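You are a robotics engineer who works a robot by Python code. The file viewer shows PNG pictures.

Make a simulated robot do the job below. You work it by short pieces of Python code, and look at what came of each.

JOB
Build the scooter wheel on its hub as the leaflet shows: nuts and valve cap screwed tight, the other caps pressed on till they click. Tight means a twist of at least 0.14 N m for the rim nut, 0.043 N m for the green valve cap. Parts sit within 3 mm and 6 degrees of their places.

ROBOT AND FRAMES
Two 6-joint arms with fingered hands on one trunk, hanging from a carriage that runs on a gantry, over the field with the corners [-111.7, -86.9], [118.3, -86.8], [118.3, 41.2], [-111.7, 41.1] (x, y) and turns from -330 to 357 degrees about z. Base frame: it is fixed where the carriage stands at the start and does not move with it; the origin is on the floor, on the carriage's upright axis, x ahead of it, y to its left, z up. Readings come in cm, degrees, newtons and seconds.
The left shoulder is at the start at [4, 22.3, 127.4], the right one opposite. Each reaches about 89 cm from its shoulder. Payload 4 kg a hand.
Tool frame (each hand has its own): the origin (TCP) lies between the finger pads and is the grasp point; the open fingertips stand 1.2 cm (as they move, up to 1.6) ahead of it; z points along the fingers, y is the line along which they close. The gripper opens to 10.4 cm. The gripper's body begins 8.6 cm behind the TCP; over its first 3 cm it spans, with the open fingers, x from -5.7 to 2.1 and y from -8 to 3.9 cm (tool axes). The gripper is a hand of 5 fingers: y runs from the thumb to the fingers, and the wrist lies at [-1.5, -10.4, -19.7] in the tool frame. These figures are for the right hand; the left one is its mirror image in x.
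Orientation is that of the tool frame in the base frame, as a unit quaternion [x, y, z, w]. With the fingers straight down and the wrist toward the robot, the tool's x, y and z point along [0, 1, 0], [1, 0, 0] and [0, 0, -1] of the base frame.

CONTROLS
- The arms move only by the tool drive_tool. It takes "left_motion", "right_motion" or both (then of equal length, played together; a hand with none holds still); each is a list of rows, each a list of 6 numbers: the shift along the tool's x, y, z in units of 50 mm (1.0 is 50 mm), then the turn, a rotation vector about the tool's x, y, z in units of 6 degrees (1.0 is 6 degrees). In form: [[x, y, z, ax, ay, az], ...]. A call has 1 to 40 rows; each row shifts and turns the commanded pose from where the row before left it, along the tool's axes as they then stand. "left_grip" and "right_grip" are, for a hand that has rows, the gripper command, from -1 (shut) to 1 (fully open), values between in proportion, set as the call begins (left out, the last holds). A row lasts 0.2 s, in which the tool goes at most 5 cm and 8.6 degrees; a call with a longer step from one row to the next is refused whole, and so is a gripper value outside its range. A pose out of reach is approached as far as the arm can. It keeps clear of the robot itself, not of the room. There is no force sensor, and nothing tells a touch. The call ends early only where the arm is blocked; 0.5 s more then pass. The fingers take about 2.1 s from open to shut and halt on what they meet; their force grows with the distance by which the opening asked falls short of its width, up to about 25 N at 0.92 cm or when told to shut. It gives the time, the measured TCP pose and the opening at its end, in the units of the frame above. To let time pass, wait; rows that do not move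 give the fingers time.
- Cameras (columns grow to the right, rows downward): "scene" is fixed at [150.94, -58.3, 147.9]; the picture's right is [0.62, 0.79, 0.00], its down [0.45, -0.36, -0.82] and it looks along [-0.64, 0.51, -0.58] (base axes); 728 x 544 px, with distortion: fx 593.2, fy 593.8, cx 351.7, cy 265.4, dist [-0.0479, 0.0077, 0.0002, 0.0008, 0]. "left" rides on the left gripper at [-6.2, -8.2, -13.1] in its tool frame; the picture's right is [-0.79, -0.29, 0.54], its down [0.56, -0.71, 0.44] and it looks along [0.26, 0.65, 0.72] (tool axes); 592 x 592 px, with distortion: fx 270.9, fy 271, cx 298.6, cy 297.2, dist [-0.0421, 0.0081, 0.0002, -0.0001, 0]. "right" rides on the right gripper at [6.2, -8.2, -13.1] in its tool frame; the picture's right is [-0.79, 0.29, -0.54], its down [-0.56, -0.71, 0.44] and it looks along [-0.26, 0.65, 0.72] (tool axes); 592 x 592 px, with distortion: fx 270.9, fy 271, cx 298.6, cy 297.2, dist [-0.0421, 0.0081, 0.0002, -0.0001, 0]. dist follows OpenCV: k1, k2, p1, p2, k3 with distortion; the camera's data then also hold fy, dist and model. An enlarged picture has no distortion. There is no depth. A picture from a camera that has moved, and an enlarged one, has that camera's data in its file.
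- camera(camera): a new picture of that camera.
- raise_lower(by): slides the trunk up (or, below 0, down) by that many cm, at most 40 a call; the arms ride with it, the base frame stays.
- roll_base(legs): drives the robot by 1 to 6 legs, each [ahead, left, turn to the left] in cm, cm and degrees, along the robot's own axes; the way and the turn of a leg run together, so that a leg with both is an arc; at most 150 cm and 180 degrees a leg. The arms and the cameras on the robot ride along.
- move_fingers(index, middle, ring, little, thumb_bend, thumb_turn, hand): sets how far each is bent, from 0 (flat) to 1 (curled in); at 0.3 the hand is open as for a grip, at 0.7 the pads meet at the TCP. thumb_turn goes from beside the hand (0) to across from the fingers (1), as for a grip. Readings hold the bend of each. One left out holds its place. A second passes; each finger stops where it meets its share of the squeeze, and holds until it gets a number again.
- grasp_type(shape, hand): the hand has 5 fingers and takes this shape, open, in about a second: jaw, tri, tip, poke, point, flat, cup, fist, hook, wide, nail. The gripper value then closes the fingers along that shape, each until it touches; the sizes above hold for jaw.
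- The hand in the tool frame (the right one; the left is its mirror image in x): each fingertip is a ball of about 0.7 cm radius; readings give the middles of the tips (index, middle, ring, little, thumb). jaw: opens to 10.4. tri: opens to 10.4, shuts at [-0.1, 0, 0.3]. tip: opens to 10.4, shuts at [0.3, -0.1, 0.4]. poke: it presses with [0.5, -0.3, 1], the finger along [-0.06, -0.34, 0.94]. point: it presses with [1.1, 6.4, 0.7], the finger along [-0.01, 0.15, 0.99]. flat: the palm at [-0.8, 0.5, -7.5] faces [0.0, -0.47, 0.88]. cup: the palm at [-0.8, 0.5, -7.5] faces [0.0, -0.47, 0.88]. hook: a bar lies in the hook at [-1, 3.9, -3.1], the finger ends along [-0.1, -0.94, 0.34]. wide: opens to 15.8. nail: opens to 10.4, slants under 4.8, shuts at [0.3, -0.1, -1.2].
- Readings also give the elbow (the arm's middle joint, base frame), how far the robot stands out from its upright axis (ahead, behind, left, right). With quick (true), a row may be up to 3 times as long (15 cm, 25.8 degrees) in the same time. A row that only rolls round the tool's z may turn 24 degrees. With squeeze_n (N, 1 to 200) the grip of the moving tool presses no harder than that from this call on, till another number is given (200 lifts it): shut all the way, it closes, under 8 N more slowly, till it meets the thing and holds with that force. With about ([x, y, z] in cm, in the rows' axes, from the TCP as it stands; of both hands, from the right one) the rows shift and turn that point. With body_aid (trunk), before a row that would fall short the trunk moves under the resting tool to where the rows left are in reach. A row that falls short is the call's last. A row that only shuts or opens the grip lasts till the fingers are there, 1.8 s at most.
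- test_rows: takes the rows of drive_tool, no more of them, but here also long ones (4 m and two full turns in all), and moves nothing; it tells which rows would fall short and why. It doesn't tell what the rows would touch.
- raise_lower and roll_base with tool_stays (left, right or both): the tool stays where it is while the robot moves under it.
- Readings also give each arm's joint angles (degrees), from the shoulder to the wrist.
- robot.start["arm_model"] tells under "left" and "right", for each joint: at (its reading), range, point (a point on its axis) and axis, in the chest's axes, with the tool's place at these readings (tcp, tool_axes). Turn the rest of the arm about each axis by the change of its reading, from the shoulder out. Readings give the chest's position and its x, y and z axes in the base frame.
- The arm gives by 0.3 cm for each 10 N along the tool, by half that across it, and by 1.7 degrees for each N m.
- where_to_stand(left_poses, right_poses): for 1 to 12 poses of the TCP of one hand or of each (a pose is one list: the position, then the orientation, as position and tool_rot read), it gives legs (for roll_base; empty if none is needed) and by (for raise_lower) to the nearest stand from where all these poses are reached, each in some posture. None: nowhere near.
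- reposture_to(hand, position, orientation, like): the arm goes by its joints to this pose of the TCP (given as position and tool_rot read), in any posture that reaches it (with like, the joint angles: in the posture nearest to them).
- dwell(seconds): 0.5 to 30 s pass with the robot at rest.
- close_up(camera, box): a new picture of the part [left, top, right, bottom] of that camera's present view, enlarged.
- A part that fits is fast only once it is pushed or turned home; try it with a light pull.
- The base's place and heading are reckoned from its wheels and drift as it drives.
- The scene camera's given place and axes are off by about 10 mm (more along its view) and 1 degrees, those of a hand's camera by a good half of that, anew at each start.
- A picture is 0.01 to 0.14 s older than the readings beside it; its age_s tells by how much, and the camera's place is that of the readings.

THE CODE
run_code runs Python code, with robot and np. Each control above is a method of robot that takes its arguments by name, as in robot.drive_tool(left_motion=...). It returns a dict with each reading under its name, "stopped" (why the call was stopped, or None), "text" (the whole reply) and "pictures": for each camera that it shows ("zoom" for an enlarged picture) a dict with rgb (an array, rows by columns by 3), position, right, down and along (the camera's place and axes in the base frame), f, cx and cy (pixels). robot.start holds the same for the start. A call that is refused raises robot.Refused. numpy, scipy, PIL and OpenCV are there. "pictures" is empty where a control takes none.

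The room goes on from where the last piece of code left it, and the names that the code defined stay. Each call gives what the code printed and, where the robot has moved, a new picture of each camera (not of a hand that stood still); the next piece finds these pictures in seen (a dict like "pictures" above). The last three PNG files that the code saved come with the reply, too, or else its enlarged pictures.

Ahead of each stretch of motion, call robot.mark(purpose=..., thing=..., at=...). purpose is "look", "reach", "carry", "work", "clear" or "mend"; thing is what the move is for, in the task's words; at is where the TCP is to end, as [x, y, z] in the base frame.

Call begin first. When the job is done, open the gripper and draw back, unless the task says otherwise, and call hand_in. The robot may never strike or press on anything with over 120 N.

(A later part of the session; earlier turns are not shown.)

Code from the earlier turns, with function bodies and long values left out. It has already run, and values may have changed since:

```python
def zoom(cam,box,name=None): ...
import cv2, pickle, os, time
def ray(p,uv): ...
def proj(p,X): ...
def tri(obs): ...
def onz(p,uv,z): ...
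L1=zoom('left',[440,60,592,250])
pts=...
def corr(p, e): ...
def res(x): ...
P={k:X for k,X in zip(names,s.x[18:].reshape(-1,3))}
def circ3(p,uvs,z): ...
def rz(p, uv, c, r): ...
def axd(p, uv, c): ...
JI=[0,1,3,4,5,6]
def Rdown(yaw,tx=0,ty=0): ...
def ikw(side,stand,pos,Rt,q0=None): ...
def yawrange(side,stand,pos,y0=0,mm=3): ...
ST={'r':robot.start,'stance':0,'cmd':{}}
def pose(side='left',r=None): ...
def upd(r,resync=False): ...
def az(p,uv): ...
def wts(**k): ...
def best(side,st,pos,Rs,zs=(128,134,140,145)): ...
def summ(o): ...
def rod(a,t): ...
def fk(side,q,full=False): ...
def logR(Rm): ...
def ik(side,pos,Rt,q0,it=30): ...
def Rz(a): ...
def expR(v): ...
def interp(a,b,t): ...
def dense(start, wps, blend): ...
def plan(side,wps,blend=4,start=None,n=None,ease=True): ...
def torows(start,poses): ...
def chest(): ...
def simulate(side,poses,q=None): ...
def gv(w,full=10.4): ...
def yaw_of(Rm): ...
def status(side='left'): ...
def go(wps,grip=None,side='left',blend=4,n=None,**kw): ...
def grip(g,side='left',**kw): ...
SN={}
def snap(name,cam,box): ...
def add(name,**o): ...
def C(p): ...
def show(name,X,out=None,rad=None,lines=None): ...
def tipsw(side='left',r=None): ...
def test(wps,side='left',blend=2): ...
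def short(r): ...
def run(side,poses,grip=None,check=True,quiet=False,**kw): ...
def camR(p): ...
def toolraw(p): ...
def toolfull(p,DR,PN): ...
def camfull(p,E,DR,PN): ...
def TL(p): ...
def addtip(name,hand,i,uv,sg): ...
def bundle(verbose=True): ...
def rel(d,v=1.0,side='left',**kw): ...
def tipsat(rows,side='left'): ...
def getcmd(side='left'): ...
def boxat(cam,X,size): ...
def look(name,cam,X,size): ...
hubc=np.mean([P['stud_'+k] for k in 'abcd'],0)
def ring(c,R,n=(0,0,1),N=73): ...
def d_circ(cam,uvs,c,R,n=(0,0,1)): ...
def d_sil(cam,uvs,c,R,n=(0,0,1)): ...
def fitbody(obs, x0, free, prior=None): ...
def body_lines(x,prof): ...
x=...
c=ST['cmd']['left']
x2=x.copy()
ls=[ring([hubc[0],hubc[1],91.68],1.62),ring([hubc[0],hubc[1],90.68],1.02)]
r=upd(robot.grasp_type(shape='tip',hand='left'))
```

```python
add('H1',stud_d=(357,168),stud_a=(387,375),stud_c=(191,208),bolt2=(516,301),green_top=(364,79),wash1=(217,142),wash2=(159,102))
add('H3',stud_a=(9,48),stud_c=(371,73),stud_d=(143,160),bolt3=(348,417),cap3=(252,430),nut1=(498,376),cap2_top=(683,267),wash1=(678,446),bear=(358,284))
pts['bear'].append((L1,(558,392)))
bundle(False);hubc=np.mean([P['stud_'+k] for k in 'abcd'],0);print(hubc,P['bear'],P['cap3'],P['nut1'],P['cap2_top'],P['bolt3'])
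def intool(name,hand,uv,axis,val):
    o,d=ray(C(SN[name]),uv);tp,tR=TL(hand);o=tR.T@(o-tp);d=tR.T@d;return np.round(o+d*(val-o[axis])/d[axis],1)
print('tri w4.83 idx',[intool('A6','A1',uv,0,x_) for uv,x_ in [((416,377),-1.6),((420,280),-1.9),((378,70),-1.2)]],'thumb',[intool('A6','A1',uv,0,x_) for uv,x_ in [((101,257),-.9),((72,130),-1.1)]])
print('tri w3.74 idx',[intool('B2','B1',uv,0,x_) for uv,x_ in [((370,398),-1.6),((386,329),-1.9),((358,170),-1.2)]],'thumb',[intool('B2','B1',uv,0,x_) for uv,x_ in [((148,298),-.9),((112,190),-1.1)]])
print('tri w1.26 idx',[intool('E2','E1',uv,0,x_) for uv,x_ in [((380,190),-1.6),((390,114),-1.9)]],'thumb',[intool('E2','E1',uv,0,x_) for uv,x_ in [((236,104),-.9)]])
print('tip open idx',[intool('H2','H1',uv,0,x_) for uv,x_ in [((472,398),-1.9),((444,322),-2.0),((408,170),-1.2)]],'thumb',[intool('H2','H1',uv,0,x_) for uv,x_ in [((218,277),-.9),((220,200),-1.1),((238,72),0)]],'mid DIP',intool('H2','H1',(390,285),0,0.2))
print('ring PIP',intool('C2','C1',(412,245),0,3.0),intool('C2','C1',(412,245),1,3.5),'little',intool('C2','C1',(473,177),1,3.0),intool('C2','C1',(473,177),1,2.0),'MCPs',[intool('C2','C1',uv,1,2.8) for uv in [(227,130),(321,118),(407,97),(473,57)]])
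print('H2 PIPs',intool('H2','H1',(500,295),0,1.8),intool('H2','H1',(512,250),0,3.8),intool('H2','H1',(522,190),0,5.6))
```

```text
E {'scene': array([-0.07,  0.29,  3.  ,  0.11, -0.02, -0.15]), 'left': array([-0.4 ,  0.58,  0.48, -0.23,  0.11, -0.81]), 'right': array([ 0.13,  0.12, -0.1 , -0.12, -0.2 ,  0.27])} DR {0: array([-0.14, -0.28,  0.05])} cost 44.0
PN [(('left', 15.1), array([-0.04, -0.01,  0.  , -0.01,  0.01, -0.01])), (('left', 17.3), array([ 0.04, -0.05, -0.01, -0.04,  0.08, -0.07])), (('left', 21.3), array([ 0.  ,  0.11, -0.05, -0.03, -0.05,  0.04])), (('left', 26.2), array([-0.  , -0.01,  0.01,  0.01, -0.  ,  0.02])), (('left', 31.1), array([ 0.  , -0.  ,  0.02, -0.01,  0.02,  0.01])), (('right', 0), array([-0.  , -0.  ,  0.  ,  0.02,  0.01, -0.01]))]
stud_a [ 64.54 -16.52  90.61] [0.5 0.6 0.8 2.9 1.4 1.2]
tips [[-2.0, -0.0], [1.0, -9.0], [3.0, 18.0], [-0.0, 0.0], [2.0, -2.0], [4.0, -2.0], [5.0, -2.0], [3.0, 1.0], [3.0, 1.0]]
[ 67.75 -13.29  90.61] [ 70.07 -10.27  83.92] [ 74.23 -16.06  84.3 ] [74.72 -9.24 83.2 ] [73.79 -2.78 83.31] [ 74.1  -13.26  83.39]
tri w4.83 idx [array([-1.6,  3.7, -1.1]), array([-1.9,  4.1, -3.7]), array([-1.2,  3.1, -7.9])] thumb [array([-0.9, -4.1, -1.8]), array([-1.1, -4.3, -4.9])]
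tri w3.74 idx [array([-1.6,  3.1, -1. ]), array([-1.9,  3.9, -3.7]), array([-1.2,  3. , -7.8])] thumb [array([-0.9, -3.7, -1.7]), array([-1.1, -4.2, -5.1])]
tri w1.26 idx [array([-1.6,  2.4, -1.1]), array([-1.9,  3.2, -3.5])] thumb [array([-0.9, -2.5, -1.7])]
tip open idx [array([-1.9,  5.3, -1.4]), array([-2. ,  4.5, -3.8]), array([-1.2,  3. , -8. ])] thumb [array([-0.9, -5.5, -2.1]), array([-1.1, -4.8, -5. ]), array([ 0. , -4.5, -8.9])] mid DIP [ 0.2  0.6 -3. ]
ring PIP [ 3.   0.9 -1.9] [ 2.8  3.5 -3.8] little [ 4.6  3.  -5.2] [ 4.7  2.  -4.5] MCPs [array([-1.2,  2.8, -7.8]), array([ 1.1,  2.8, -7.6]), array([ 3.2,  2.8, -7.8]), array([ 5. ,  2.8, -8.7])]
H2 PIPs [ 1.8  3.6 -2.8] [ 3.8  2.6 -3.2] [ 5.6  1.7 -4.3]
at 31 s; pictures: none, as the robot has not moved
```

```python
def handcaps(w,shape='tip'):
    h=w/2+0.72
    ip=lambda v: np.interp(w,[1.26,3.74,4.83,10.4],v)
    idx=[((-0.5,h,0.35),0.7),((-0.8,ip([2.4,3.1,3.7,5.3]),-1.1),0.95),((-1.0,ip([3.2,3.9,4.1,4.5]),-3.65),1.1),((-1.2,3,-7.9),1.1)]
    th=[((0,-h-0.08,0.3),0.78),((0,-ip([2.5,3.7,4.1,5.5]),-1.75),1.1),((0,-ip([3.7,4.2,4.3,4.8]),-5),1.35),((0,-4.5,-8.9),1.4)]
    mid=[((0.9,-0.43,-4.5),0.7),((1,0.6,-2.9),0.95),((1,3.2,-3.0),1.1),((1.1,2.8,-7.6),1.1)]
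    rg=[((2.6,-0.7,-5.5),0.7),((2.8,0.3,-3.7),0.95),((2.9,2.8,-3.4),1.1),((3.2,2.8,-7.8),1.1)]
    li=[((4.2,-1,-6.2),0.7),((4.4,0,-4.9),0.9),((4.7,2.0,-4.5),1.05),((5,2.6,-8.7),1.0)]
    out=[]
    for nm,f in zip(('idx','th','mid','ring','lit'),(idx,th,mid,rg,li)):
        for (a,ra),(b,rb) in zip(f,f[1:]):
            for t in np.linspace(0,1,7): out.append((nm,np.array(a)*(1-t)+np.array(b)*t,ra*(1-t)+rb*t))
    return out
def sdcyl(X,c,R,z0,z1):
    dr=np.hypot(X[:,0]-c[0],X[:,1]-c[1])-R;dz=np.maximum(z0-X[:,2],X[:,2]-z1)
    return np.hypot(np.maximum(dr,0),np.maximum(dz,0))+np.minimum(np.maximum(dr,dz),0)
def clear(pos,Rm,w,obst,caps=None):
    H=caps or handcaps(w);X=np.array([h[1] for h in H])@Rm.T+pos;rr=np.array([h[2] for h in H]);o={}
    for k,(c,R,z0,z1) in obst.items():
        d=sdcyl(X,c,R,z0,z1)-rr;i=d.argmin()
        if d[i]<0.8: o[k]=(H[i][0],round(float(d[i]),2))
    return o
OB={'flange':(hubc,5.67,87.25,87.7),'col':(hubc,2.02,83,91.7),'base':(hubc,7.5,82,83.03),'table':(hubc,99,80,82.05),
 'nut1':(P['nut1'],.72,82,83.2),'cap2':(P['cap2_top'],.78,82,83.31),'bolt1':(P['bolt1'],.62,83,83.42),'bolt3':(P['bolt3'],.62,83,83.42),'studc':(P['stud_c'],.4,87,90.6),'studb':(P['stud_b'],.4,87,90.6),'orange':((59.9,-2),2.4,82,83.3)}
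bc=np.array([70.07,-10.27,83.85])
for az_ in (42,52,62):
    for th in (28,32,36,40):
        Rm=Rdown(az_-90,0,-th);pos=bc-Rm@np.array([-0.25,-0.04,0.33])
        print(az_,th,'w4.2',clear(pos,Rm,4.2,OB),'\n      w3.0',clear(pos,Rm,3.0,OB))
```

```text
42 28 w4.2 {'flange': ('idx', -0.97), 'base': ('th', -0.05), 'bolt1': ('th', -0.02), 'studc': ('mid', 0.72)} 
      w3.0 {'flange': ('idx', -1.15), 'base': ('th', -0.05), 'bolt1': ('th', 0.42), 'studc': ('mid', 0.72)}
42 32 w4.2 {'flange': ('idx', -0.77), 'base': ('th', -0.07), 'bolt1': ('th', -0.05)} 
      w3.0 {'flange': ('idx', -0.94), 'base': ('th', -0.07), 'bolt1': ('th', 0.39)}
42 36 w4.2 {'flange': ('idx', -0.56), 'base': ('th', -0.08), 'nut1': ('ring', 0.72), 'bolt1': ('th', -0.07)} 
      w3.0 {'flange': ('idx', -0.72), 'base': ('th', -0.08), 'nut1': ('ring', 0.72), 'bolt1': ('th', 0.36)}
42 40 w4.2 {'flange': ('idx', -0.35), 'base': ('th', -0.1), 'nut1': ('ring', 0.39), 'bolt1': ('th', -0.09)} 
      w3.0 {'flange': ('idx', -0.5), 'base': ('th', -0.1), 'nut1': ('ring', 0.39), 'bolt1': ('th', 0.33)}
52 28 w4.2 {'flange': ('idx', -0.58), 'base': ('th', -0.05), 'bolt1': ('th', 0.08), 'studc': ('mid', 0.79)} 
      w3.0 {'flange': ('idx', -0.73), 'base': ('th', -0.05), 'bolt1': ('th', 0.42), 'studc': ('mid', 0.79)}
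52 32 w4.2 {'flange': ('idx', -0.41), 'base': ('th', -0.07), 'bolt1': ('th', 0.06)} 
      w3.0 {'flange': ('idx', -0.56), 'base': ('th', -0.07), 'bolt1': ('th', 0.38)}
52 36 w4.2 {'flange': ('idx', -0.23), 'base': ('th', -0.08), 'nut1': ('ring', 0.75), 'bolt1': ('th', 0.03)} 
      w3.0 {'flange': ('idx', -0.38), 'base': ('th', -0.08), 'nut1': ('ring', 0.75), 'bolt1': ('th', 0.34)}
52 40 w4.2 {'flange': ('idx', -0.04), 'base': ('th', -0.1), 'nut1': ('ring', 0.44), 'bolt1': ('th', 0.01)} 
      w3.0 {'flange': ('idx', -0.19), 'base': ('th', -0.1), 'nut1': ('ring', 0.44), 'bolt1': ('th', 0.31)}
62 28 w4.2 {'flange': ('idx', -0.24), 'base': ('th', -0.05), 'bolt1': ('th', 0.37)} 
      w3.0 {'flange': ('idx', -0.45), 'base': ('th', -0.05), 'bolt1': ('th', 0.58)}
62 32 w4.2 {'flange': ('idx', -0.07), 'base': ('th', -0.07), 'bolt1': ('th', 0.32)} 
      w3.0 {'flange': ('idx', -0.28), 'base': ('th', -0.07), 'bolt1': ('th', 0.52)}
62 36 w4.2 {'flange': ('idx', 0.1), 'base': ('th', -0.08), 'bolt1': ('th', 0.27)} 
      w3.0 {'flange': ('idx', -0.1), 'base': ('th', -0.08), 'bolt1': ('th', 0.45)}
62 40 w4.2 {'flange': ('idx', 0.28), 'base': ('th', -0.1), 'nut1': ('ring', 0.79), 'cap2': ('lit', 0.73), 'bolt1': ('th', 0.22)} 
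      w3.0 {'flange': ('idx', 0.09), 'base': ('th', -0.1), 'nut1': ('ring', 0.79), 'cap2': ('lit', 0.73), 'bolt1': ('th', 0.38)}
at 31 s; pictures: none, as the robot has not moved
```

```python
for az_,th in [(62,43),(66,43),(64,46)]:
    Rm=Rdown(az_-90,0,-th);pos=bc-Rm@np.array([-0.25,-0.04,0.33])
    print(az_,th,'w4.2',clear(pos,Rm,4.2,OB),'\n      w3.0',clear(pos,Rm,3.0,OB))
Rb=Rdown(64-90,0,-43);pb=bc+[0,0,0.05]-Rb@np.array([-0.25,-0.04,0.33]);zt=Rb[:,2]
c=ST['cmd']['left']
pre=pb-5*zt+np.array([0.44,0.9,0])*0.8
wps=[(np.array([72.5,-4.5,96]),Rb,2.5),(pre,Rb,2)]
ps=plan('left',wps+[(pb,Rb,1)],2.5)
print(simulate('left',ps),test(wps+[(pb,Rb,1)]))
for i,p in enumerate(ps): print(i,p[0],clear(p[0],p[1],max(4.4,10.4-i*1.0),OB))
```

```text
62 43 w4.2 {'flange': ('idx', 0.41), 'base': ('th', -0.11), 'nut1': ('ring', 0.62), 'cap2': ('lit', 0.41), 'bolt1': ('th', 0.18)} 
      w3.0 {'flange': ('idx', 0.23), 'base': ('th', -0.11), 'nut1': ('ring', 0.62), 'cap2': ('lit', 0.41), 'bolt1': ('th', 0.33)}
66 43 w4.2 {'flange': ('th', 0.47), 'base': ('th', -0.11), 'cap2': ('lit', 0.26), 'bolt1': ('th', 0.29)} 
      w3.0 {'flange': ('idx', 0.33), 'base': ('th', -0.11), 'cap2': ('lit', 0.26), 'bolt1': ('th', 0.41)}
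64 46 w4.2 {'flange': ('idx', 0.58), 'base': ('th', -0.12), 'table': ('lit', 0.54), 'nut1': ('ring', 0.59), 'cap2': ('lit', 0.05), 'bolt1': ('th', 0.18)} 
      w3.0 {'flange': ('idx', 0.41), 'base': ('th', -0.12), 'table': ('lit', 0.54), 'nut1': ('ring', 0.59), 'cap2': ('lit', 0.05), 'bolt1': ('th', 0.31)}
{'ok': False, 'at': array([71.35, -6.74, 95.97]), 'q': array([-56.,  57.,   0., 106., -40.,  -5., 137.])} left hand would fall short: row 7, 8, 9 (row 7: the arm can't take that pose from this posture; short by 0.4 cm and 2.0 degrees; another posture of the arm reaches the last pose; with body_aid the robot looks for a place from which the rows are in reach)
left fingertips at the last pose, as now bent (base frame): [[75.1, -13.4, 84.5], [71.6, -6.3, 86.6], [72.1, -4.5, 86.2], [72.6, -2.9, 85.6], [64.9, -7.5, 83.8]]
0 [ 68.2  -12.86  95.91] {}
1 [ 68.72 -11.84  95.92] {}
2 [ 69.25 -10.82  95.93] {}
3 [69.77 -9.8  95.94] {}
4 [70.3  -8.78 95.95] {}
5 [70.82 -7.76 95.96] {}
6 [71.35 -6.74 95.97] {}
7 [71.87 -5.72 95.99] {}
8 [72.36 -4.86 95.25] {}
9 [72.38 -5.03 93.29] {}
10 [72.3  -5.39 91.42] {}
11 [72.21 -5.77 89.58] {}
12 [72.   -6.32 88.07] {}
13 [71.71 -6.99 86.96] {}
14 [71.39 -7.66 86.16] {}
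15 [71.07 -8.3  85.53] {'flange': ('idx', 0.8)}
16 [70.76 -8.95 84.91] {'flange': ('idx', 0.61), 'bolt1': ('th', 0.55)}
17 [70.44 -9.6  84.28] {'flange': ('idx', 0.51), 'base': ('th', 0.25), 'cap2': ('lit', 0.49), 'bolt1': ('th', 0.32)}
18 [70.28 -9.92 83.97] {'flange': ('idx', 0.46), 'base': ('th', -0.06), 'nut1': ('ring', 0.77), 'cap2': ('lit', 0.37), 'bolt1': ('th', 0.27)}
at 31 s; pictures: scene
```

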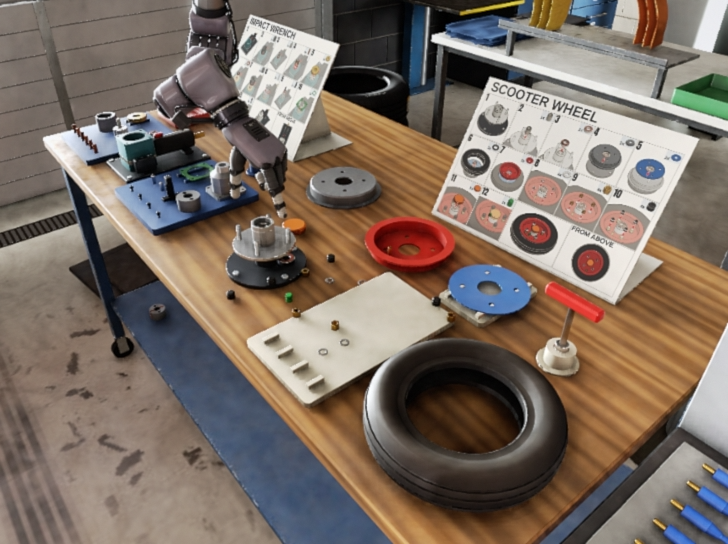

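```python
def allik(pos,Rm,dz=0,side='left'):
    c,Rc=chest();c=c+[0,0,dz];sol=[]
    for j1,j2,j4 in [(0,10,90),(-30,40,100),(-60,60,100)]:
        for j5 in (-120,-40,40,120):
            for j6 in (-50,50):
                for j7 in (-100,0,100):
                    q,ok,m=ik(side,Rc.T@(pos-c),Rc.T@Rm,[j1,j2,0,j4,j5,j6,j7],25)
                    if ok and not any(np.abs(q-s).max()<3 for s in sol): sol.append(q)
    return [np.round(s).astype(int).tolist()+[int(fk(side,s,True)[3][3][2]+c[2])] for s in sol]
ph=np.array([hubc[0],hubc[1],93.5])
for dz in (-8,0,6):
    print(dz,'grasp',allik(pb,Rb,dz),'pre',allik(pre,Rb,dz))
    for y in (-26,-60,-90,10): print('     hub',y,allik(ph,Rdown(y,0,-43),dz))
```

```text
-8 grasp [[-44, 52, 0, 110, 92, -9, 2, 118], [-40, 41, 0, 89, -43, 22, 125, 114]] pre [[-51, 53, 0, 97, -12, 18, 105, 121]]
     hub -26 [[-60, 83, 0, 109, -110, -18, -132, 131]]
     hub -60 [[-39, 77, 0, 114, 132, -29, -31, 128], [-35, 58, 0, 95, -55, 46, 134, 119]]
     hub -90 [[-12, 53, 0, 104, 106, -79, -30, 115], [-9, 47, 0, 80, -78, 87, 129, 112]]
     hub 10 [[-51, 22, 0, 127, -26, -29, 108, 113], [-52, 63, 0, 137, 157, 49, -38, 124]]
0 grasp [[-31, 39, 0, 91, 108, -22, -27, 120], [-28, 30, 0, 69, -48, 33, 116, 116]] pre [[-37, 52, 0, 92, 133, -20, -40, 125], [-34, 38, 0, 74, -39, 32, 116, 120]]
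     hub -26 [[-44, 42, 0, 116, 59, -15, 26, 123], [-41, 40, 0, 95, -55, 18, 136, 122]]
     hub -60 [[-27, 51, 0, 103, 105, -48, -26, 123], [-24, 43, 0, 79, -68, 57, 129, 120]]
     hub -90 [[-7, 40, 0, 90, 94, -87, -39, 117], [-4, 38, 0, 64, -87, 89, 118, 117]]
     hub 10 [[-45, 15, 0, 110, -36, -16, 113, 118], [-45, 42, 0, 122, 157, 32, -55, 124]]
6 grasp [[-21, 33, 0, 72, 117, -31, -44, 122], [-18, 24, 0, 50, -46, 40, 105, 119]] pre [[-26, 41, 0, 77, 126, -30, -45, 125], [-24, 31, 0, 57, -42, 40, 109, 122]]
     hub -26 [[-36, 35, 0, 105, 78, -19, 1, 126], [-34, 30, 0, 82, -56, 25, 127, 124]]
     hub -60 [[-20, 40, 0, 90, 100, -55, -33, 124], [-17, 35, 0, 65, -72, 61, 121, 122]]
     hub -90 [[-1, 32, 0, 76, 87, -89, -49, 121], [2, 32, 0, 49, -94, 89, 107, 121]]
     hub 10 [[-40, 21, 0, 91, -88, -8, 171, 123], [-40, 32, 0, 109, 156, 21, -62, 126]]
at 31 s; pictures: none, as the robot has not moved
```

```python
def qpath(side,poses,q=None):
    c,Rc=chest();q=np.array(ST['r'][side+'_joint angles'] if q is None else q,float);out=[]
    for p in poses:
        q,ok,m=ik(side,Rc.T@(p[0]-c),Rc.T@p[1],q);out.append((q,ok))
    return out
def jposes(side,qa,qb,n):
    c,Rc=chest();return [(c+Rc@p,Rc@Rm) for p,Rm in [fk(side,np.array(qa)+(np.array(qb)-np.array(qa))*t) for t in np.linspace(0,1,n+1)[1:]]]
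q0_=ST['r']['left_joint angles']
for p in jposes('left',q0_,[-37,52,0,92,133,-20,-40],8):
    print(p[0],'yaw',round(yaw_of(p[1])),'z',p[1][:,2])
wps=[(np.array([70.5,-6,96]),Rdown(-62,0,-15),2.5),(np.array([72.5,-3.5,92.5]),Rdown(-42,0,-38),2),(pre,Rb,2),(pb,Rb,1)]
ps=plan('left',wps,4)
for i,(p,(q,ok)) in enumerate(zip(ps,qpath('left',ps))): print(i,p[0],q.round(),ok,clear(p[0],p[1],max(4.4,10.4-i*1.0),OB))
print(test(wps,blend=4))
```

```text
[ 66.65 -15.23  90.46] yaw 1 z [-0.16 -0.07 -0.98]
[ 64.62 -16.03  86.54] yaw -16 z [-0.3  -0.13 -0.94]
[ 62.67 -15.83  84.24] yaw -29 z [-0.42 -0.2  -0.89]
[ 61.56 -14.87  83.41] yaw -38 z [-0.49 -0.28 -0.83]
[ 61.82 -13.35  83.71] yaw -41 z [-0.52 -0.37 -0.77]
[ 63.73 -11.38  84.72] yaw -40 z [-0.49 -0.47 -0.73]
[67.2  -8.97 86.09] yaw -34 z [-0.41 -0.56 -0.72]
[71.91 -6.03 87.6 ] yaw -26 z [-0.3  -0.61 -0.74]
0 [ 68.05 -13.04  95.9 ] [-25.  -7.   0. 121. -36. -75.  57.] True {}
1 [ 68.28 -12.37  95.91] [-27.  -2.   0. 124. -28. -72.  53.] True {}
2 [ 68.51 -11.71  95.92] [-30.   4.   0. 126. -20. -69.  50.] True {}
3 [ 68.74 -11.05  95.93] [-34.  12.   0. 128. -12. -66.  48.] True {}
4 [ 68.97 -10.38  95.94] [-37.  20.   0. 128.  -4. -61.  48.] True {}
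5 [69.21 -9.72 95.95] [-41.  30.   0. 128.   3. -54.  49.] True {}
6 [69.44 -9.05 95.96] [-45.  39.   0. 127.   8. -46.  49.] True {}
7 [69.67 -8.39 95.97] [-49.  49.   0. 125.  13. -36.  49.] True {}
8 [69.9  -7.73 95.98] [-53.  57.   0. 123.  16. -26.  49.] True {}
9 [70.13 -7.06 95.99] [-56.  66.   0. 120.  20. -16.  48.] True {}
10 [70.53 -6.15 95.73] [-60.  74.   0. 116.  32.  -5.  38.] True {}
11 [71.19 -5.14 94.79] [-60.  79.   0. 115.  74.  -0.   6.] False {}
12 [71.68 -4.52 93.93] [-58.  75.   0. 114.  74.  -2.  10.] False {}
13 [72.16 -3.96 93.02] [-56.  71.   0. 113.  74.  -2.  14.] False {}
14 [72.37 -4.13 91.53] [-41.  65.   0.  94. 143. -25. -49.] True {}
15 [72.29 -4.99 89.74] [-39.  59.   0.  93. 138. -23. -44.] True {}
16 [72.08 -5.92 88.24] [-37.  54.   0.  92. 133. -22. -40.] True {}
17 [71.77 -6.78 87.12] [-36.  50.   0.  92. 127. -21. -36.] True {}
18 [71.44 -7.54 86.28] [-35.  47.   0.  92. 122. -21. -33.] True {}
19 [71.11 -8.23 85.61] [-34.  45.   0.  92. 117. -21. -30.] True {}
20 [70.78 -8.9  84.95] [-33.  42.   0.  92. 113. -22. -29.] True {'flange': ('idx', 0.61), 'bolt1': ('th', 0.58)}
21 [70.45 -9.58 84.3 ] [-32.  40.   0.  91. 110. -22. -27.] True {'flange': ('idx', 0.51), 'base': ('th', 0.27), 'cap2': ('lit', 0.5), 'bolt1': ('th', 0.32)}
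22 [70.28 -9.92 83.97] [-31.  39.   0.  91. 108. -22. -27.] True {'flange': ('idx', 0.46), 'base': ('th', -0.06), 'nut1': ('ring', 0.77), 'cap2': ('lit', 0.37), 'bolt1': ('th', 0.27)}
left hand would fall short: row 12, 13, 14, 15 (row 12: the arm can't take that pose from this posture; short by 0.5 cm and 2.0 degrees; another posture of the arm reaches the last pose; with body_aid the robot looks for a place from which the rows are in reach)
left fingertips at the last pose, as now bent (base frame): [[75.1, -13.4, 84.5], [71.6, -6.3, 86.6], [72.1, -4.5, 86.2], [72.6, -2.9, 85.6], [64.9, -7.5, 83.8]]
at 31 s; pictures: scene
```

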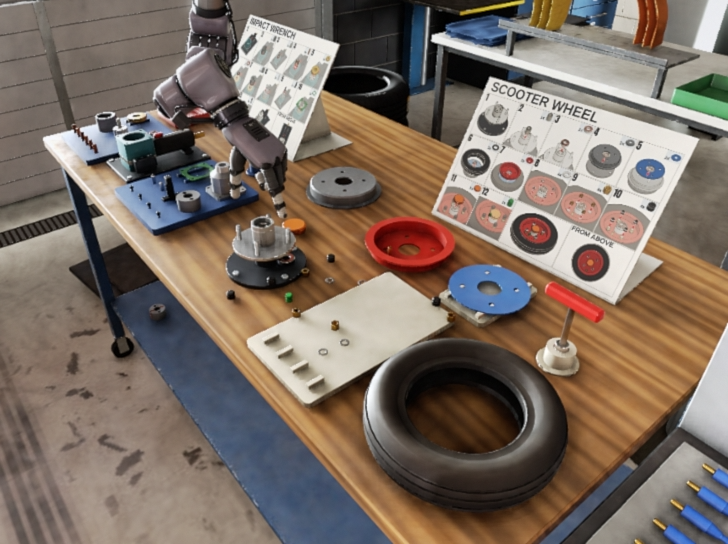

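```python
def pathcost(side,poses,q,dz=0):
    c,Rc=chest();c=c+[0,0,dz];q=np.array(q,float);tot=0;smin=9;jm=0;j2=99;qs=[]
    for p in poses:
        q2,ok,m=ik(side,Rc.T@(p[0]-c),Rc.T@p[1],q,12)
        if not ok or m<2: return 1e4,None
        pp,Rm,ax,pt=fk(side,q2,True);J=np.c_[np.cross(ax[JI],pp-pt[JI])/20,ax[JI]].T
        smin=min(smin,np.linalg.svd(J,compute_uv=False)[-1]);d=np.abs(q2-q);tot+=np.linalg.norm(d);jm=max(jm,d.max());q=q2;j2=min(j2,q[1]);qs.append(q.round())
    if j2<-9.8: return 1e4,None
    return tot+5/smin+2*jm,dict(tot=round(tot),smin=round(smin,3),jump=round(jm),qs=qs)
rng=np.random.default_rng(0);t0=time.time()
for dz in (0,7):
    st=(ST['cmd']['left'][0]+[0,0,dz],ST['cmd']['left'][1]);bestc=(1e5,)
    for k in range(120):
        v=np.array([rng.uniform(72,84),rng.uniform(-14,0),rng.uniform(90,97),rng.uniform(-70,0),rng.uniform(-50,-10)])
        wps=[(v[:3],Rdown(v[3],0,v[4]),3),(pre,Rb,2),(pb,Rb,1)]
        cst,info=pathcost('left',plan('left',wps,4,start=st),q0_,dz)
        if cst<bestc[0]: bestc=(cst,v,info)
    print(dz,bestc[0],bestc[1],{k:v for k,v in (bestc[2] or {}).items() if k!='qs'});print(np.array(bestc[2]['qs']) if bestc[2] else None)
print(time.time()-t0)
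```

```text
0 289.6615958231068 [ 77.82  -4.08  92.22  -7.71 -39.37] {'tot': 191, 'smin': np.float64(0.078), 'jump': 17}
[[-25.  -4.   0. 121. -33. -74.  61.]
 [-30.   7.   0. 123. -22. -68.  67.]
 [-35.  19.   0. 122. -12. -58.  75.]
 [-41.  31.   0. 118.  -7. -44.  85.]
 [-44.  39.   0. 111.  -7. -28.  95.]
 [-45.  44.   0. 102. -12. -11. 105.]
 [-43.  44.   0.  92. -18.   5. 111.]
 [-40.  42.   0.  84. -27.  17. 115.]
 [-37.  40.   0.  79. -33.  24. 116.]
 [-35.  38.   0.  76. -38.  29. 116.]
 [-33.  37.   0.  74. -41.  31. 116.]
 [-32.  35.   0.  72. -43.  32. 116.]
 [-31.  34.   0.  71. -44.  32. 116.]
 [-30.  32.   0.  70. -46.  33. 116.]
 [-29.  31.   0.  69. -47.  33. 116.]
 [-28.  30.   0.  69. -48.  33. 116.]]
7 293.68228275473456 [ 81.28 -13.78  93.95 -56.61 -19.33] {'tot': 235, 'smin': np.float64(0.183), 'jump': 16}
[[-24.  -6.   0. 120. -36. -75.  57.]
 [-25.  -1.   0. 120. -27. -71.  54.]
 [-25.   6.   0. 119. -18. -68.  51.]
 [-26.  12.   0. 118. -10. -63.  48.]
 [-26.  18.   0. 116.  -0. -58.  44.]
 [-25.  23.   0. 113.   9. -53.  38.]
 [-24.  28.   0. 110.  20. -49.  30.]
 [-22.  32.   0. 106.  32. -45.  19.]
 [-18.  35.   0. 101.  46. -44.   5.]
 [-14.  37.   0.  94.  60. -46. -10.]
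 [-12.  38.   0.  87.  76. -45. -24.]
 [-15.  39.   0.  85.  84. -41. -26.]
 [-18.  40.   0.  84.  91. -37. -28.]
 [-20.  40.   0.  82.  99. -34. -31.]
 [-22.  40.   0.  80. 108. -32. -36.]
 [-24.  40.   0.  76. 118. -32. -42.]
 [-23.  38.   0.  73. 122. -32. -45.]
 [-23.  37.   0.  72. 122. -32. -46.]
 [-22.  35.   0.  71. 121. -32. -47.]
 [-21.  34.   0.  70. 120. -32. -47.]
 [-20.  32.   0.  69. 119. -33. -47.]
 [-19.  32.   0.  68. 118. -33. -47.]]
13.11426568031311
at 31 s; pictures: none, as the robot has not moved
```

```python
robot.mark(purpose='reach',thing='bearing',at=pb.tolist())
r=upd(robot.raise_lower(by=7),True);ST['cmd']['left']=getcmd()
wps=[(np.array([80,-12.5,94]),Rdown(-55,0,-20),3),(pre,Rb,2)]
print(pathcost('left',plan('left',wps+[(pb,Rb,1)],4),ST['r']['left_joint angles'])[0],test(wps+[(pb,Rb,1)],blend=4))
r=go(wps,grip=gv(4.3))
print(r['left_fingertips'])
look('I1','left',pre+[-1,-2,-2],230);look('I2','scene',[71,-7,87],120)
```

```text
295.85651908069815 every row is in reach
left fingertips at the last pose, as now bent (base frame): [[75.0, -13.3, 84.5], [71.7, -6.2, 86.7], [72.2, -4.5, 86.2], [72.6, -2.9, 85.6], [65.0, -7.4, 83.8]]
left t 39.6 pos [72.06 -6.05 87.45] yaw -26.0 dev [-0.07  0.09 -0.18] rot dev [-0.08 -0.03  0.02] w 4.03 q [-24.  40.   0.  72. 126. -33. -47.] chest z 151.23
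[[-0.92, 2.74, 0.44], [0.96, -0.41, -4.65], [2.6, -0.69, -5.48], [4.22, -0.99, -6.25], [-0.01, -2.94, 0.34]]
at 40 s; pictures: scene, right, left, I1.png, I2.png
```

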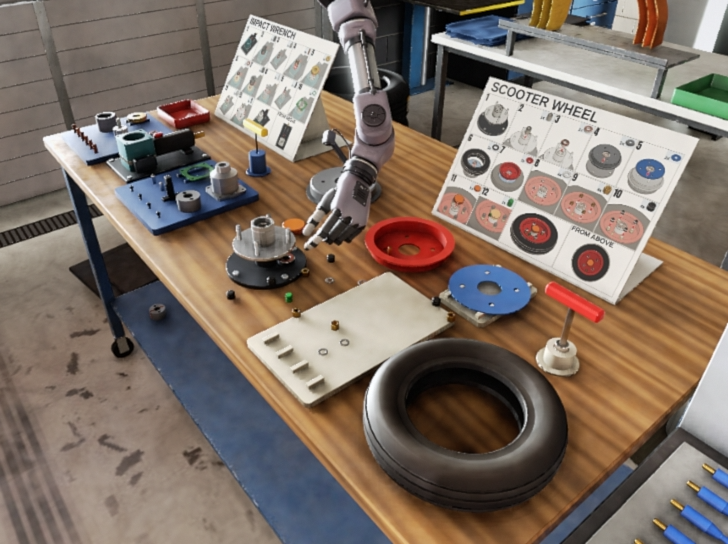

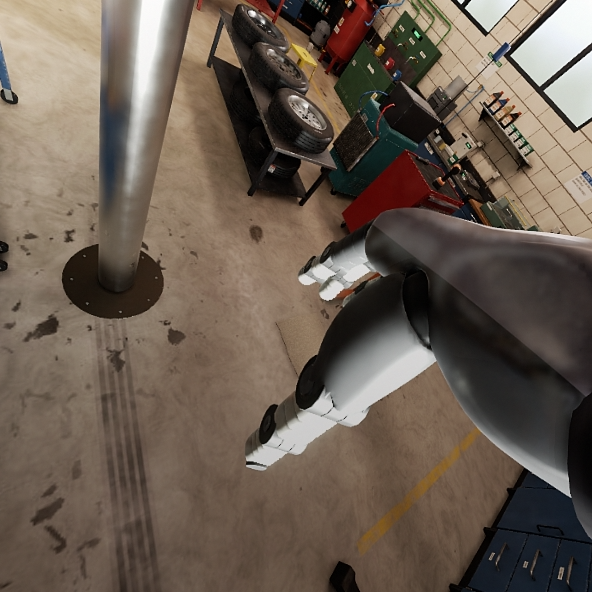

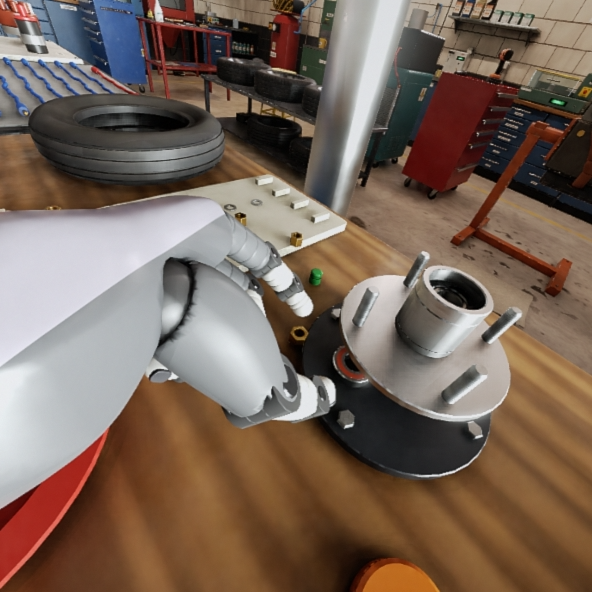

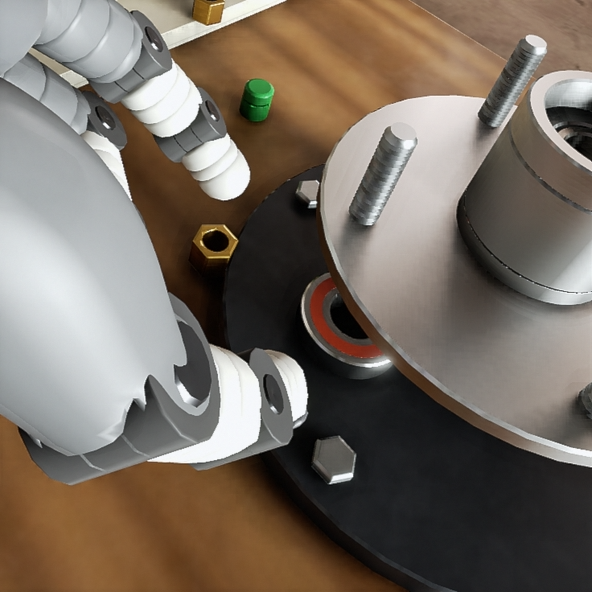

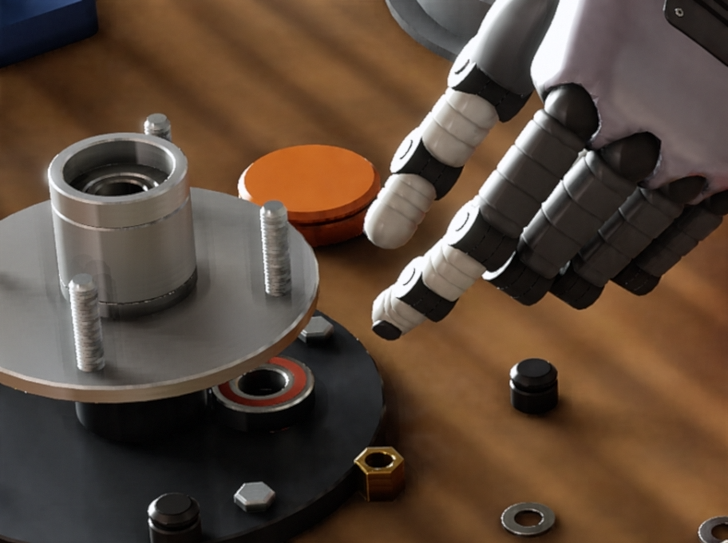

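```python
add('I1',stud_c=(402,131),stud_d=(537,41),bolt1=(334,456),nut1=(215,240),green_top=(258,86))
add('I2',stud_c=(274,206),stud_d=(84,281),stud_b=(157,118),bear=(263,381),nut1=(379,459),cap2_top=(533,367))
addtip('I2','I1',4,(388,226),4);addtip('I2','I1',0,(393,313),4);addtip('I1','I1',0,(224,175),6)
bundle(False);hubc=np.mean([P['stud_'+k] for k in 'abcd'],0);print(hubc,P['bear'])
xb=fitbody([('I1','c',0,1.6,[(301,308),(309,283),(316,337),(340,359),(370,366)]),('I2','c',0,1.6,[(314,383),(300,363),(290,403),(262,408),(230,402),(213,388)]),('I2','p',0,0,[(263,381)])],[70.07,-10.27,83.95,0,0,0],[0,1,2,5])
tp,tR=TL('I1');print('true-cmd',tp-ST['cmd']['left'][0],np.degrees(logR(tR@ST['cmd']['left'][1].T)))
ls=body_lines(xb,[(0,1.6+xb[5]),(-1.0,1.6+xb[5])])+[ring([hubc[0],hubc[1],83.0],7.5)]
show('I1',[],lines=ls);show('I2',[],lines=ls)
```

```text
E {'scene': array([-0.05,  0.21,  2.87,  0.04, -0.01, -0.11]), 'left': array([-0.38,  0.55,  0.48, -0.22,  0.13, -0.76]), 'right': array([ 0.14,  0.16, -0.13, -0.14, -0.17,  0.3 ])} DR {0: array([-0.08, -0.26,  0.07])} cost 53.3
PN [(('left', 17.3), array([ 0.05, -0.05, -0.02, -0.04,  0.08, -0.07])), (('left', 21.3), array([ 0.02,  0.13, -0.05, -0.04, -0.05,  0.04])), (('left', 26.2), array([ 0.01,  0.01,  0.02,  0.01, -0.01,  0.03])), (('left', 31.1), array([ 0.01,  0.01,  0.04, -0.  ,  0.01,  0.02])), (('left', 39.6), array([-0.05, -0.04, -0.02,  0.01,  0.01, -0.05])), (('right', 0), array([-0.  , -0.  ,  0.  ,  0.02,  0.01, -0.01]))]
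stud_a [ 64.57 -16.53  90.61] [0.5 0.6 0.8 2.8 1.4 1.3]
bear [ 70.1  -10.3   83.92] [1.5 3.5 1. ]
tips [[-4.0, 3.0], [-2.0, -6.0], [-0.0, 22.0], [-0.0, -0.0], [2.0, -3.0], [2.0, 1.0], [3.0, 1.0], [3.0, 1.0], [3.0, 0.0], [-0.0, -2.0], [-2.0, -3.0], [4.0, -5.0]]
[ 67.78 -13.3   90.6 ] [ 70.1  -10.3   83.92]
fit [ 69.99 -10.24  83.9    0.     0.    -0.05] res [ 1.1  1.  -2.2  0.4  1.2  0.7 -3.3 -0.4 -1.1 -1.5  0.3  0.4 -0.7]
true-cmd [-0.08  0.09 -0.2 ] [-0.06  0.03  0.03]
at 40 s; pictures: I1.png, I2.png
```

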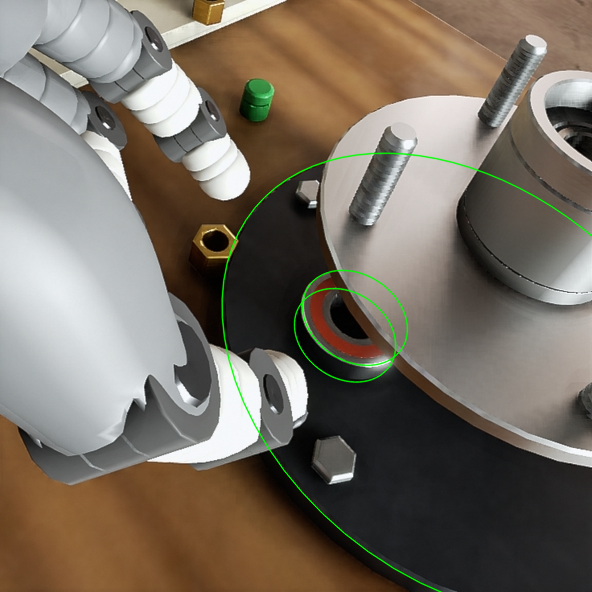

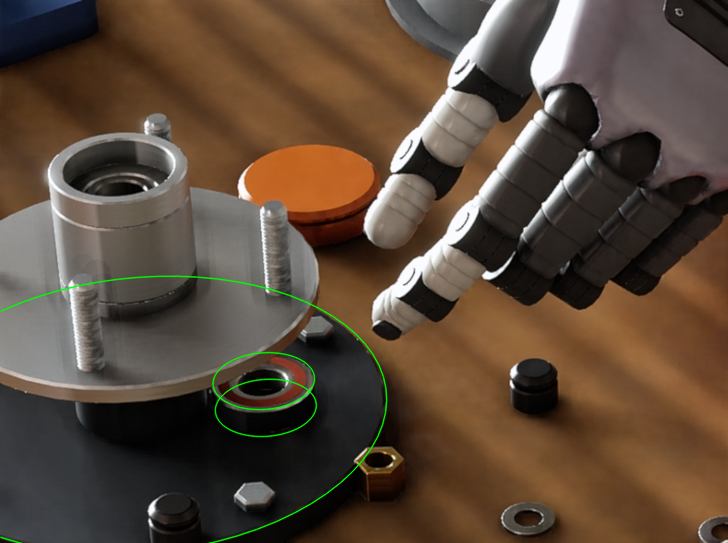

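```python
def handcaps(w,shape='tip'):
    h=w/2+0.72
    ip=lambda v: np.interp(w,[1.26,3.74,4.83,10.4],v)
    xi=np.interp(w,[0,4,10.4],[-0.3,-0.9,-1.09])
    idx=[((xi,h,0.4),0.68),((0.7*xi-0.36,ip([2.4,3.1,3.7,5.3]),-1.1),0.9),((0.4*xi-0.72,ip([3.2,3.9,4.1,4.5]),-3.65),1.05),((-1.2,3,-7.9),1.1)]
    th=[((0,-h-0.15,0.33),0.75),((0,-ip([2.5,3.7,4.1,5.5]),-1.75),1.0),((0,-ip([3.7,4.2,4.3,4.8]),-5),1.3),((0,-4.5,-8.9),1.4)]
    mid=[((0.9,-0.43,-4.5),0.7),((1,0.6,-2.9),0.95),((1,3.2,-3.0),1.1),((1.1,2.8,-7.6),1.1)]
    rg=[((2.6,-0.7,-5.5),0.7),((2.8,0.3,-3.7),0.95),((2.9,2.8,-3.4),1.1),((3.2,2.8,-7.8),1.1)]
    li=[((4.2,-1,-6.2),0.7),((4.4,0,-4.9),0.9),((4.7,2.0,-4.5),1.05),((5,2.6,-8.7),1.0)]
    out=[]
    for nm,f in zip(('idx','th','mid','ring','lit'),(idx,th,mid,rg,li)):
        for (a,ra),(b,rb) in zip(f,f[1:]):
            for t in np.linspace(0,1,7): out.append((nm,np.array(a)*(1-t)+np.array(b)*t,ra*(1-t)+rb*t))
    return out
def pinchframe(th,ix):
    d=np.array(ix,float)-th;y=d/np.linalg.norm(d);x=np.cross(y,[0,0,1]);x/=np.linalg.norm(x)
    return np.stack([x,y,np.cross(x,y)],1),(np.array(ix)+th)/2
Fp,mp_=pinchframe((0,-2.35,0.33),(-0.76,2.2,0.4))
bc=np.array([70.03,-10.27,83.78])
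for az_ in (52,57,62):
    for th in (37,40,43):
        Rm=Rdown(az_-90,0,-th)@Fp.T;pos=bc-Rm@mp_
        print(az_,th,'w4',clear(pos,Rm,4.0,OB),'\n      w3.0',clear(pos,Rm,3.0,OB))
```

```text
52 37 w4 {'flange': ('th', 0.25), 'base': ('th', 0.05), 'nut1': ('ring', 0.63), 'bolt1': ('th', 0.33)} 
      w3.0 {'flange': ('th', 0.15), 'base': ('th', 0.0), 'nut1': ('ring', 0.63), 'bolt1': ('th', 0.51)}
52 40 w4 {'flange': ('th', 0.4), 'base': ('th', 0.05), 'nut1': ('ring', 0.44), 'cap2': ('lit', 0.68), 'bolt1': ('th', 0.32)} 
      w3.0 {'flange': ('th', 0.3), 'base': ('th', 0.0), 'nut1': ('ring', 0.44), 'cap2': ('lit', 0.68), 'bolt1': ('th', 0.48)}
52 43 w4 {'flange': ('th', 0.54), 'base': ('th', 0.05), 'table': ('lit', 0.6), 'nut1': ('ring', 0.27), 'cap2': ('lit', 0.37), 'bolt1': ('th', 0.29)} 
      w3.0 {'flange': ('th', 0.45), 'base': ('th', 0.0), 'table': ('lit', 0.6), 'nut1': ('ring', 0.27), 'cap2': ('lit', 0.37), 'bolt1': ('th', 0.45)}
57 37 w4 {'flange': ('th', 0.1), 'base': ('th', 0.05), 'cap2': ('lit', 0.75), 'bolt1': ('th', 0.47)} 
      w3.0 {'flange': ('th', -0.01), 'base': ('th', 0.0), 'cap2': ('lit', 0.75), 'bolt1': ('th', 0.6)}
57 40 w4 {'flange': ('th', 0.25), 'base': ('th', 0.05), 'nut1': ('ring', 0.74), 'cap2': ('lit', 0.43), 'bolt1': ('th', 0.44)} 
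      w3.0 {'flange': ('th', 0.16), 'base': ('th', 0.0), 'nut1': ('ring', 0.74), 'cap2': ('lit', 0.43), 'bolt1': ('th', 0.57)}
57 43 w4 {'flange': ('th', 0.4), 'base': ('th', 0.05), 'table': ('lit', 0.6), 'nut1': ('ring', 0.6), 'cap2': ('lit', 0.13), 'bolt1': ('th', 0.41)} 
      w3.0 {'flange': ('th', 0.32), 'base': ('th', 0.0), 'table': ('lit', 0.6), 'nut1': ('ring', 0.6), 'cap2': ('lit', 0.13), 'bolt1': ('th', 0.53)}
62 37 w4 {'flange': ('th', -0.09), 'base': ('th', 0.05), 'cap2': ('lit', 0.46), 'bolt1': ('th', 0.64)} 
      w3.0 {'flange': ('th', -0.18), 'base': ('th', 0.0), 'cap2': ('lit', 0.46), 'bolt1': ('th', 0.71)}
62 40 w4 {'flange': ('th', 0.08), 'base': ('th', 0.05), 'cap2': ('lit', 0.15), 'bolt1': ('th', 0.61)} 
      w3.0 {'flange': ('th', -0.01), 'base': ('th', 0.0), 'cap2': ('lit', 0.15), 'bolt1': ('th', 0.66)}
62 43 w4 {'flange': ('th', 0.25), 'base': ('th', 0.05), 'table': ('lit', 0.6), 'nut1': ('mid', 0.69), 'cap2': ('lit', -0.13), 'bolt1': ('th', 0.57)} 
      w3.0 {'flange': ('th', 0.16), 'base': ('th', 0.0), 'table': ('lit', 0.6), 'nut1': ('mid', 0.69), 'cap2': ('lit', -0.13), 'bolt1': ('th', 0.62)}
at 40 s; pictures: none, as the robot has not moved
```

```python
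Rb=Rdown(53-90,0,-39)@Fp.T;off=np.array([-0.08,0.09,-0.2])
pb=bc+[0,0,0.08]-Rb@mp_-off
mid=pb-2.2*Rb[:,2]+np.array([0.6,0.8,0])*0.3
r=go([(mid,Rb,1.5),(pb,Rb,0.7)],blend=0.8)
print(r['left_fingertips'])
look('J1','left',bc,170);look('J2','scene',[71,-8.5,85],100)
ls=body_lines(xb,[(0,1.57)])
show('J1',[tipsw()[i] for i in (0,4)],rad=0.7,lines=ls);show('J2',[tipsw()[i] for i in (0,4)],rad=0.7,lines=ls)
```

```text
left t 41.4 pos [70.6  -9.95 84.1 ] yaw -29.2 dev [ 0.17 -0.01 -0.  ] rot dev [-0.07 -0.1  -0.09] w 4.03 q [-20.  31.   0.  75.  95. -33. -28.] chest z 151.23
[[-0.92, 2.74, 0.44], [0.96, -0.41, -4.65], [2.6, -0.69, -5.48], [4.22, -0.99, -6.25], [-0.01, -2.94, 0.34]]
at 41 s; pictures: scene, left, J1.png, J2.png
```

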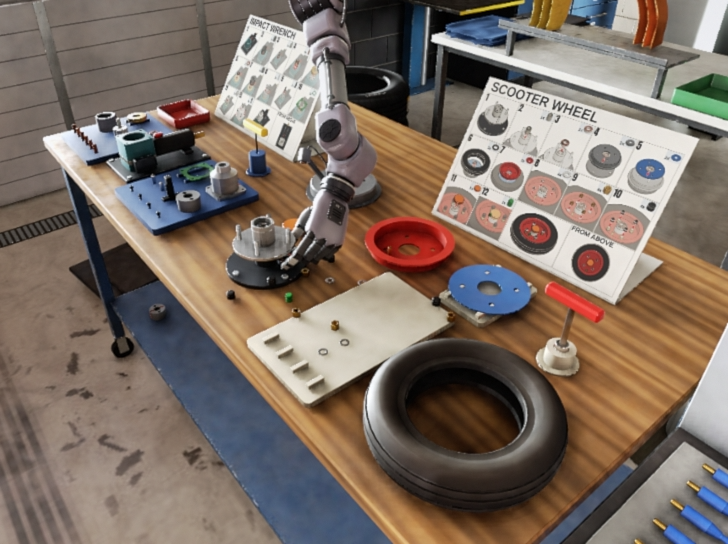

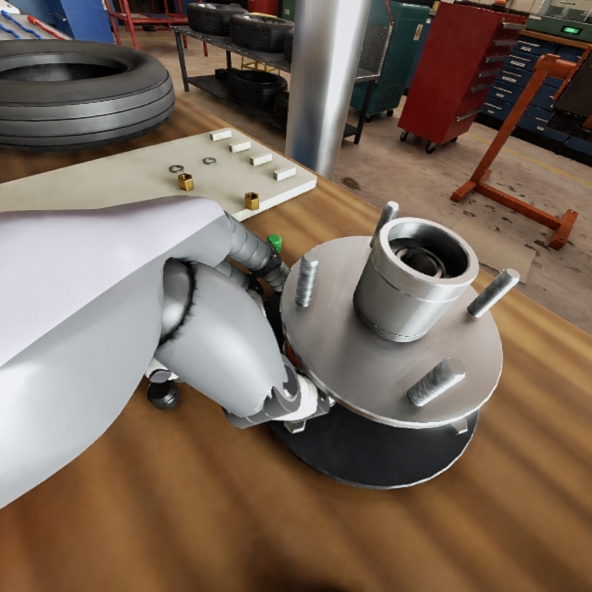

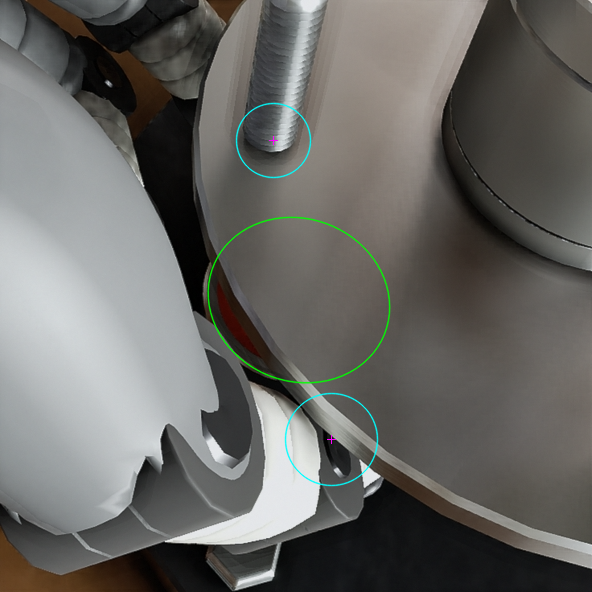

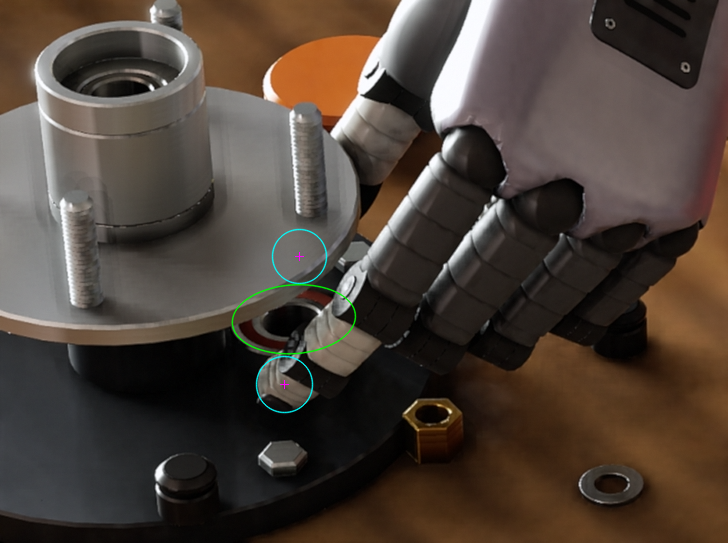

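```python
snap('J3','left',[280,180,540,440])
print(toolraw(SN['J3'])[0],bc-Rb@mp_)
```

```text
[70.5  -9.92 84.11] [70.35 -9.85 83.82]
at 41 s; pictures: J3.png
```

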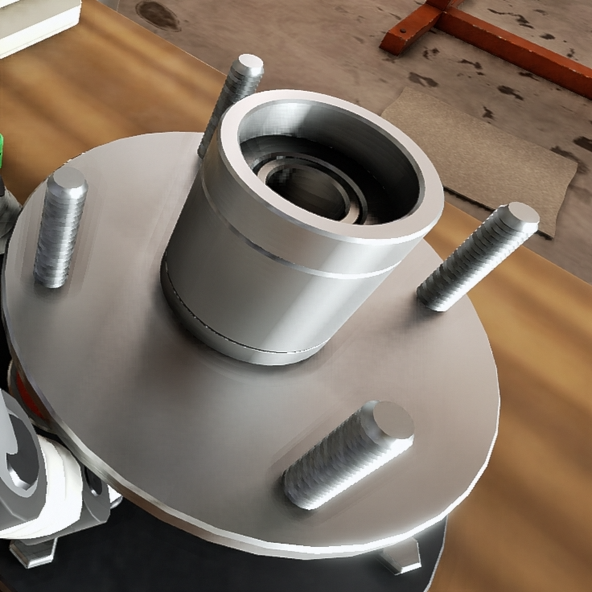

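```python
add('J3',stud_c=(68,178),stud_d=(251,61),stud_a=(524,212),stud_b=(393,419))
bundle(False);hubc=np.mean([P['stud_'+k] for k in 'abcd'],0)
tp,tR=TL('J3');want=bc-Rb@mp_;print(tp,want,hubc)
d=want-tp;d[2]+=0.02
rel(d,0.5);r=grip(-1,squeeze_n=12)
look('K2','scene',[71,-8.5,85],100);show('K2',[tipsw()[i] for i in (0,4)],rad=0.7,lines=ls)
```

```text
E {'scene': array([-0.11,  0.19,  2.83,  0.02,  0.03, -0.08]), 'left': array([-0.37,  0.56,  0.48, -0.17,  0.13, -0.7 ]), 'right': array([ 0.12,  0.2 , -0.13, -0.16, -0.16,  0.36])} DR {0: array([-0.04, -0.25,  0.08])} cost 55.0
PN [(('left', 21.3), array([ 0.03,  0.14, -0.05, -0.04, -0.05,  0.04])), (('left', 26.2), array([ 0.02,  0.01,  0.01,  0.01, -0.02,  0.02])), (('left', 31.1), array([ 0.01,  0.02,  0.04, -0.  ,  0.01,  0.02])), (('left', 39.6), array([-0.03, -0.03, -0.03,  0.01,  0.01, -0.05])), (('left', 41.4), array([-0.04, -0.03,  0.01,  0.01, -0.03,  0.  ])), (('right', 0), array([-0.  , -0.  ,  0.  ,  0.02,  0.01, -0.01]))]
stud_a [ 64.58 -16.52  90.6 ] [0.4 0.3 0.9 2.8 1.4 1.  0.6]
bear [ 70.12 -10.29  83.91] [1.5 3.6 1. ]
tips [[-5.0, 3.0], [-3.0, -5.0], [-1.0, 22.0], [-1.0, -0.0], [2.0, -3.0], [1.0, 1.0], [3.0, 1.0], [2.0, 0.0], [3.0, -0.0], [-0.0, -2.0], [-2.0, -3.0], [4.0, -5.0]]
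[70.46 -9.95 84.12] [70.35 -9.85 83.82] [ 67.8  -13.29  90.59]
left t 41.8 pos [70.47 -9.97 83.98] yaw -29.1 dev [ 0.15 -0.13  0.16] rot dev [-0.31 -0.12 -0.04] w 4.05 q [-19.  31.   0.  74.  96. -33. -28.] chest z 151.24
left t 42.5 pos [70.48 -9.95 84.  ] yaw -29.1 dev [ 0.16 -0.11  0.18] rot dev [-0.47 -0.05  0.04] w 2.54 q [-19.  31.   0.  74.  96. -33. -28.] chest z 151.23
tips [[-0.79, 1.89, 0.46], [0.96, -0.41, -4.65], [2.6, -0.69, -5.48], [4.22, -0.99, -6.25], [-0.07, -2.5, 0.42]]
at 42 s; pictures: scene, left, K2.png
```

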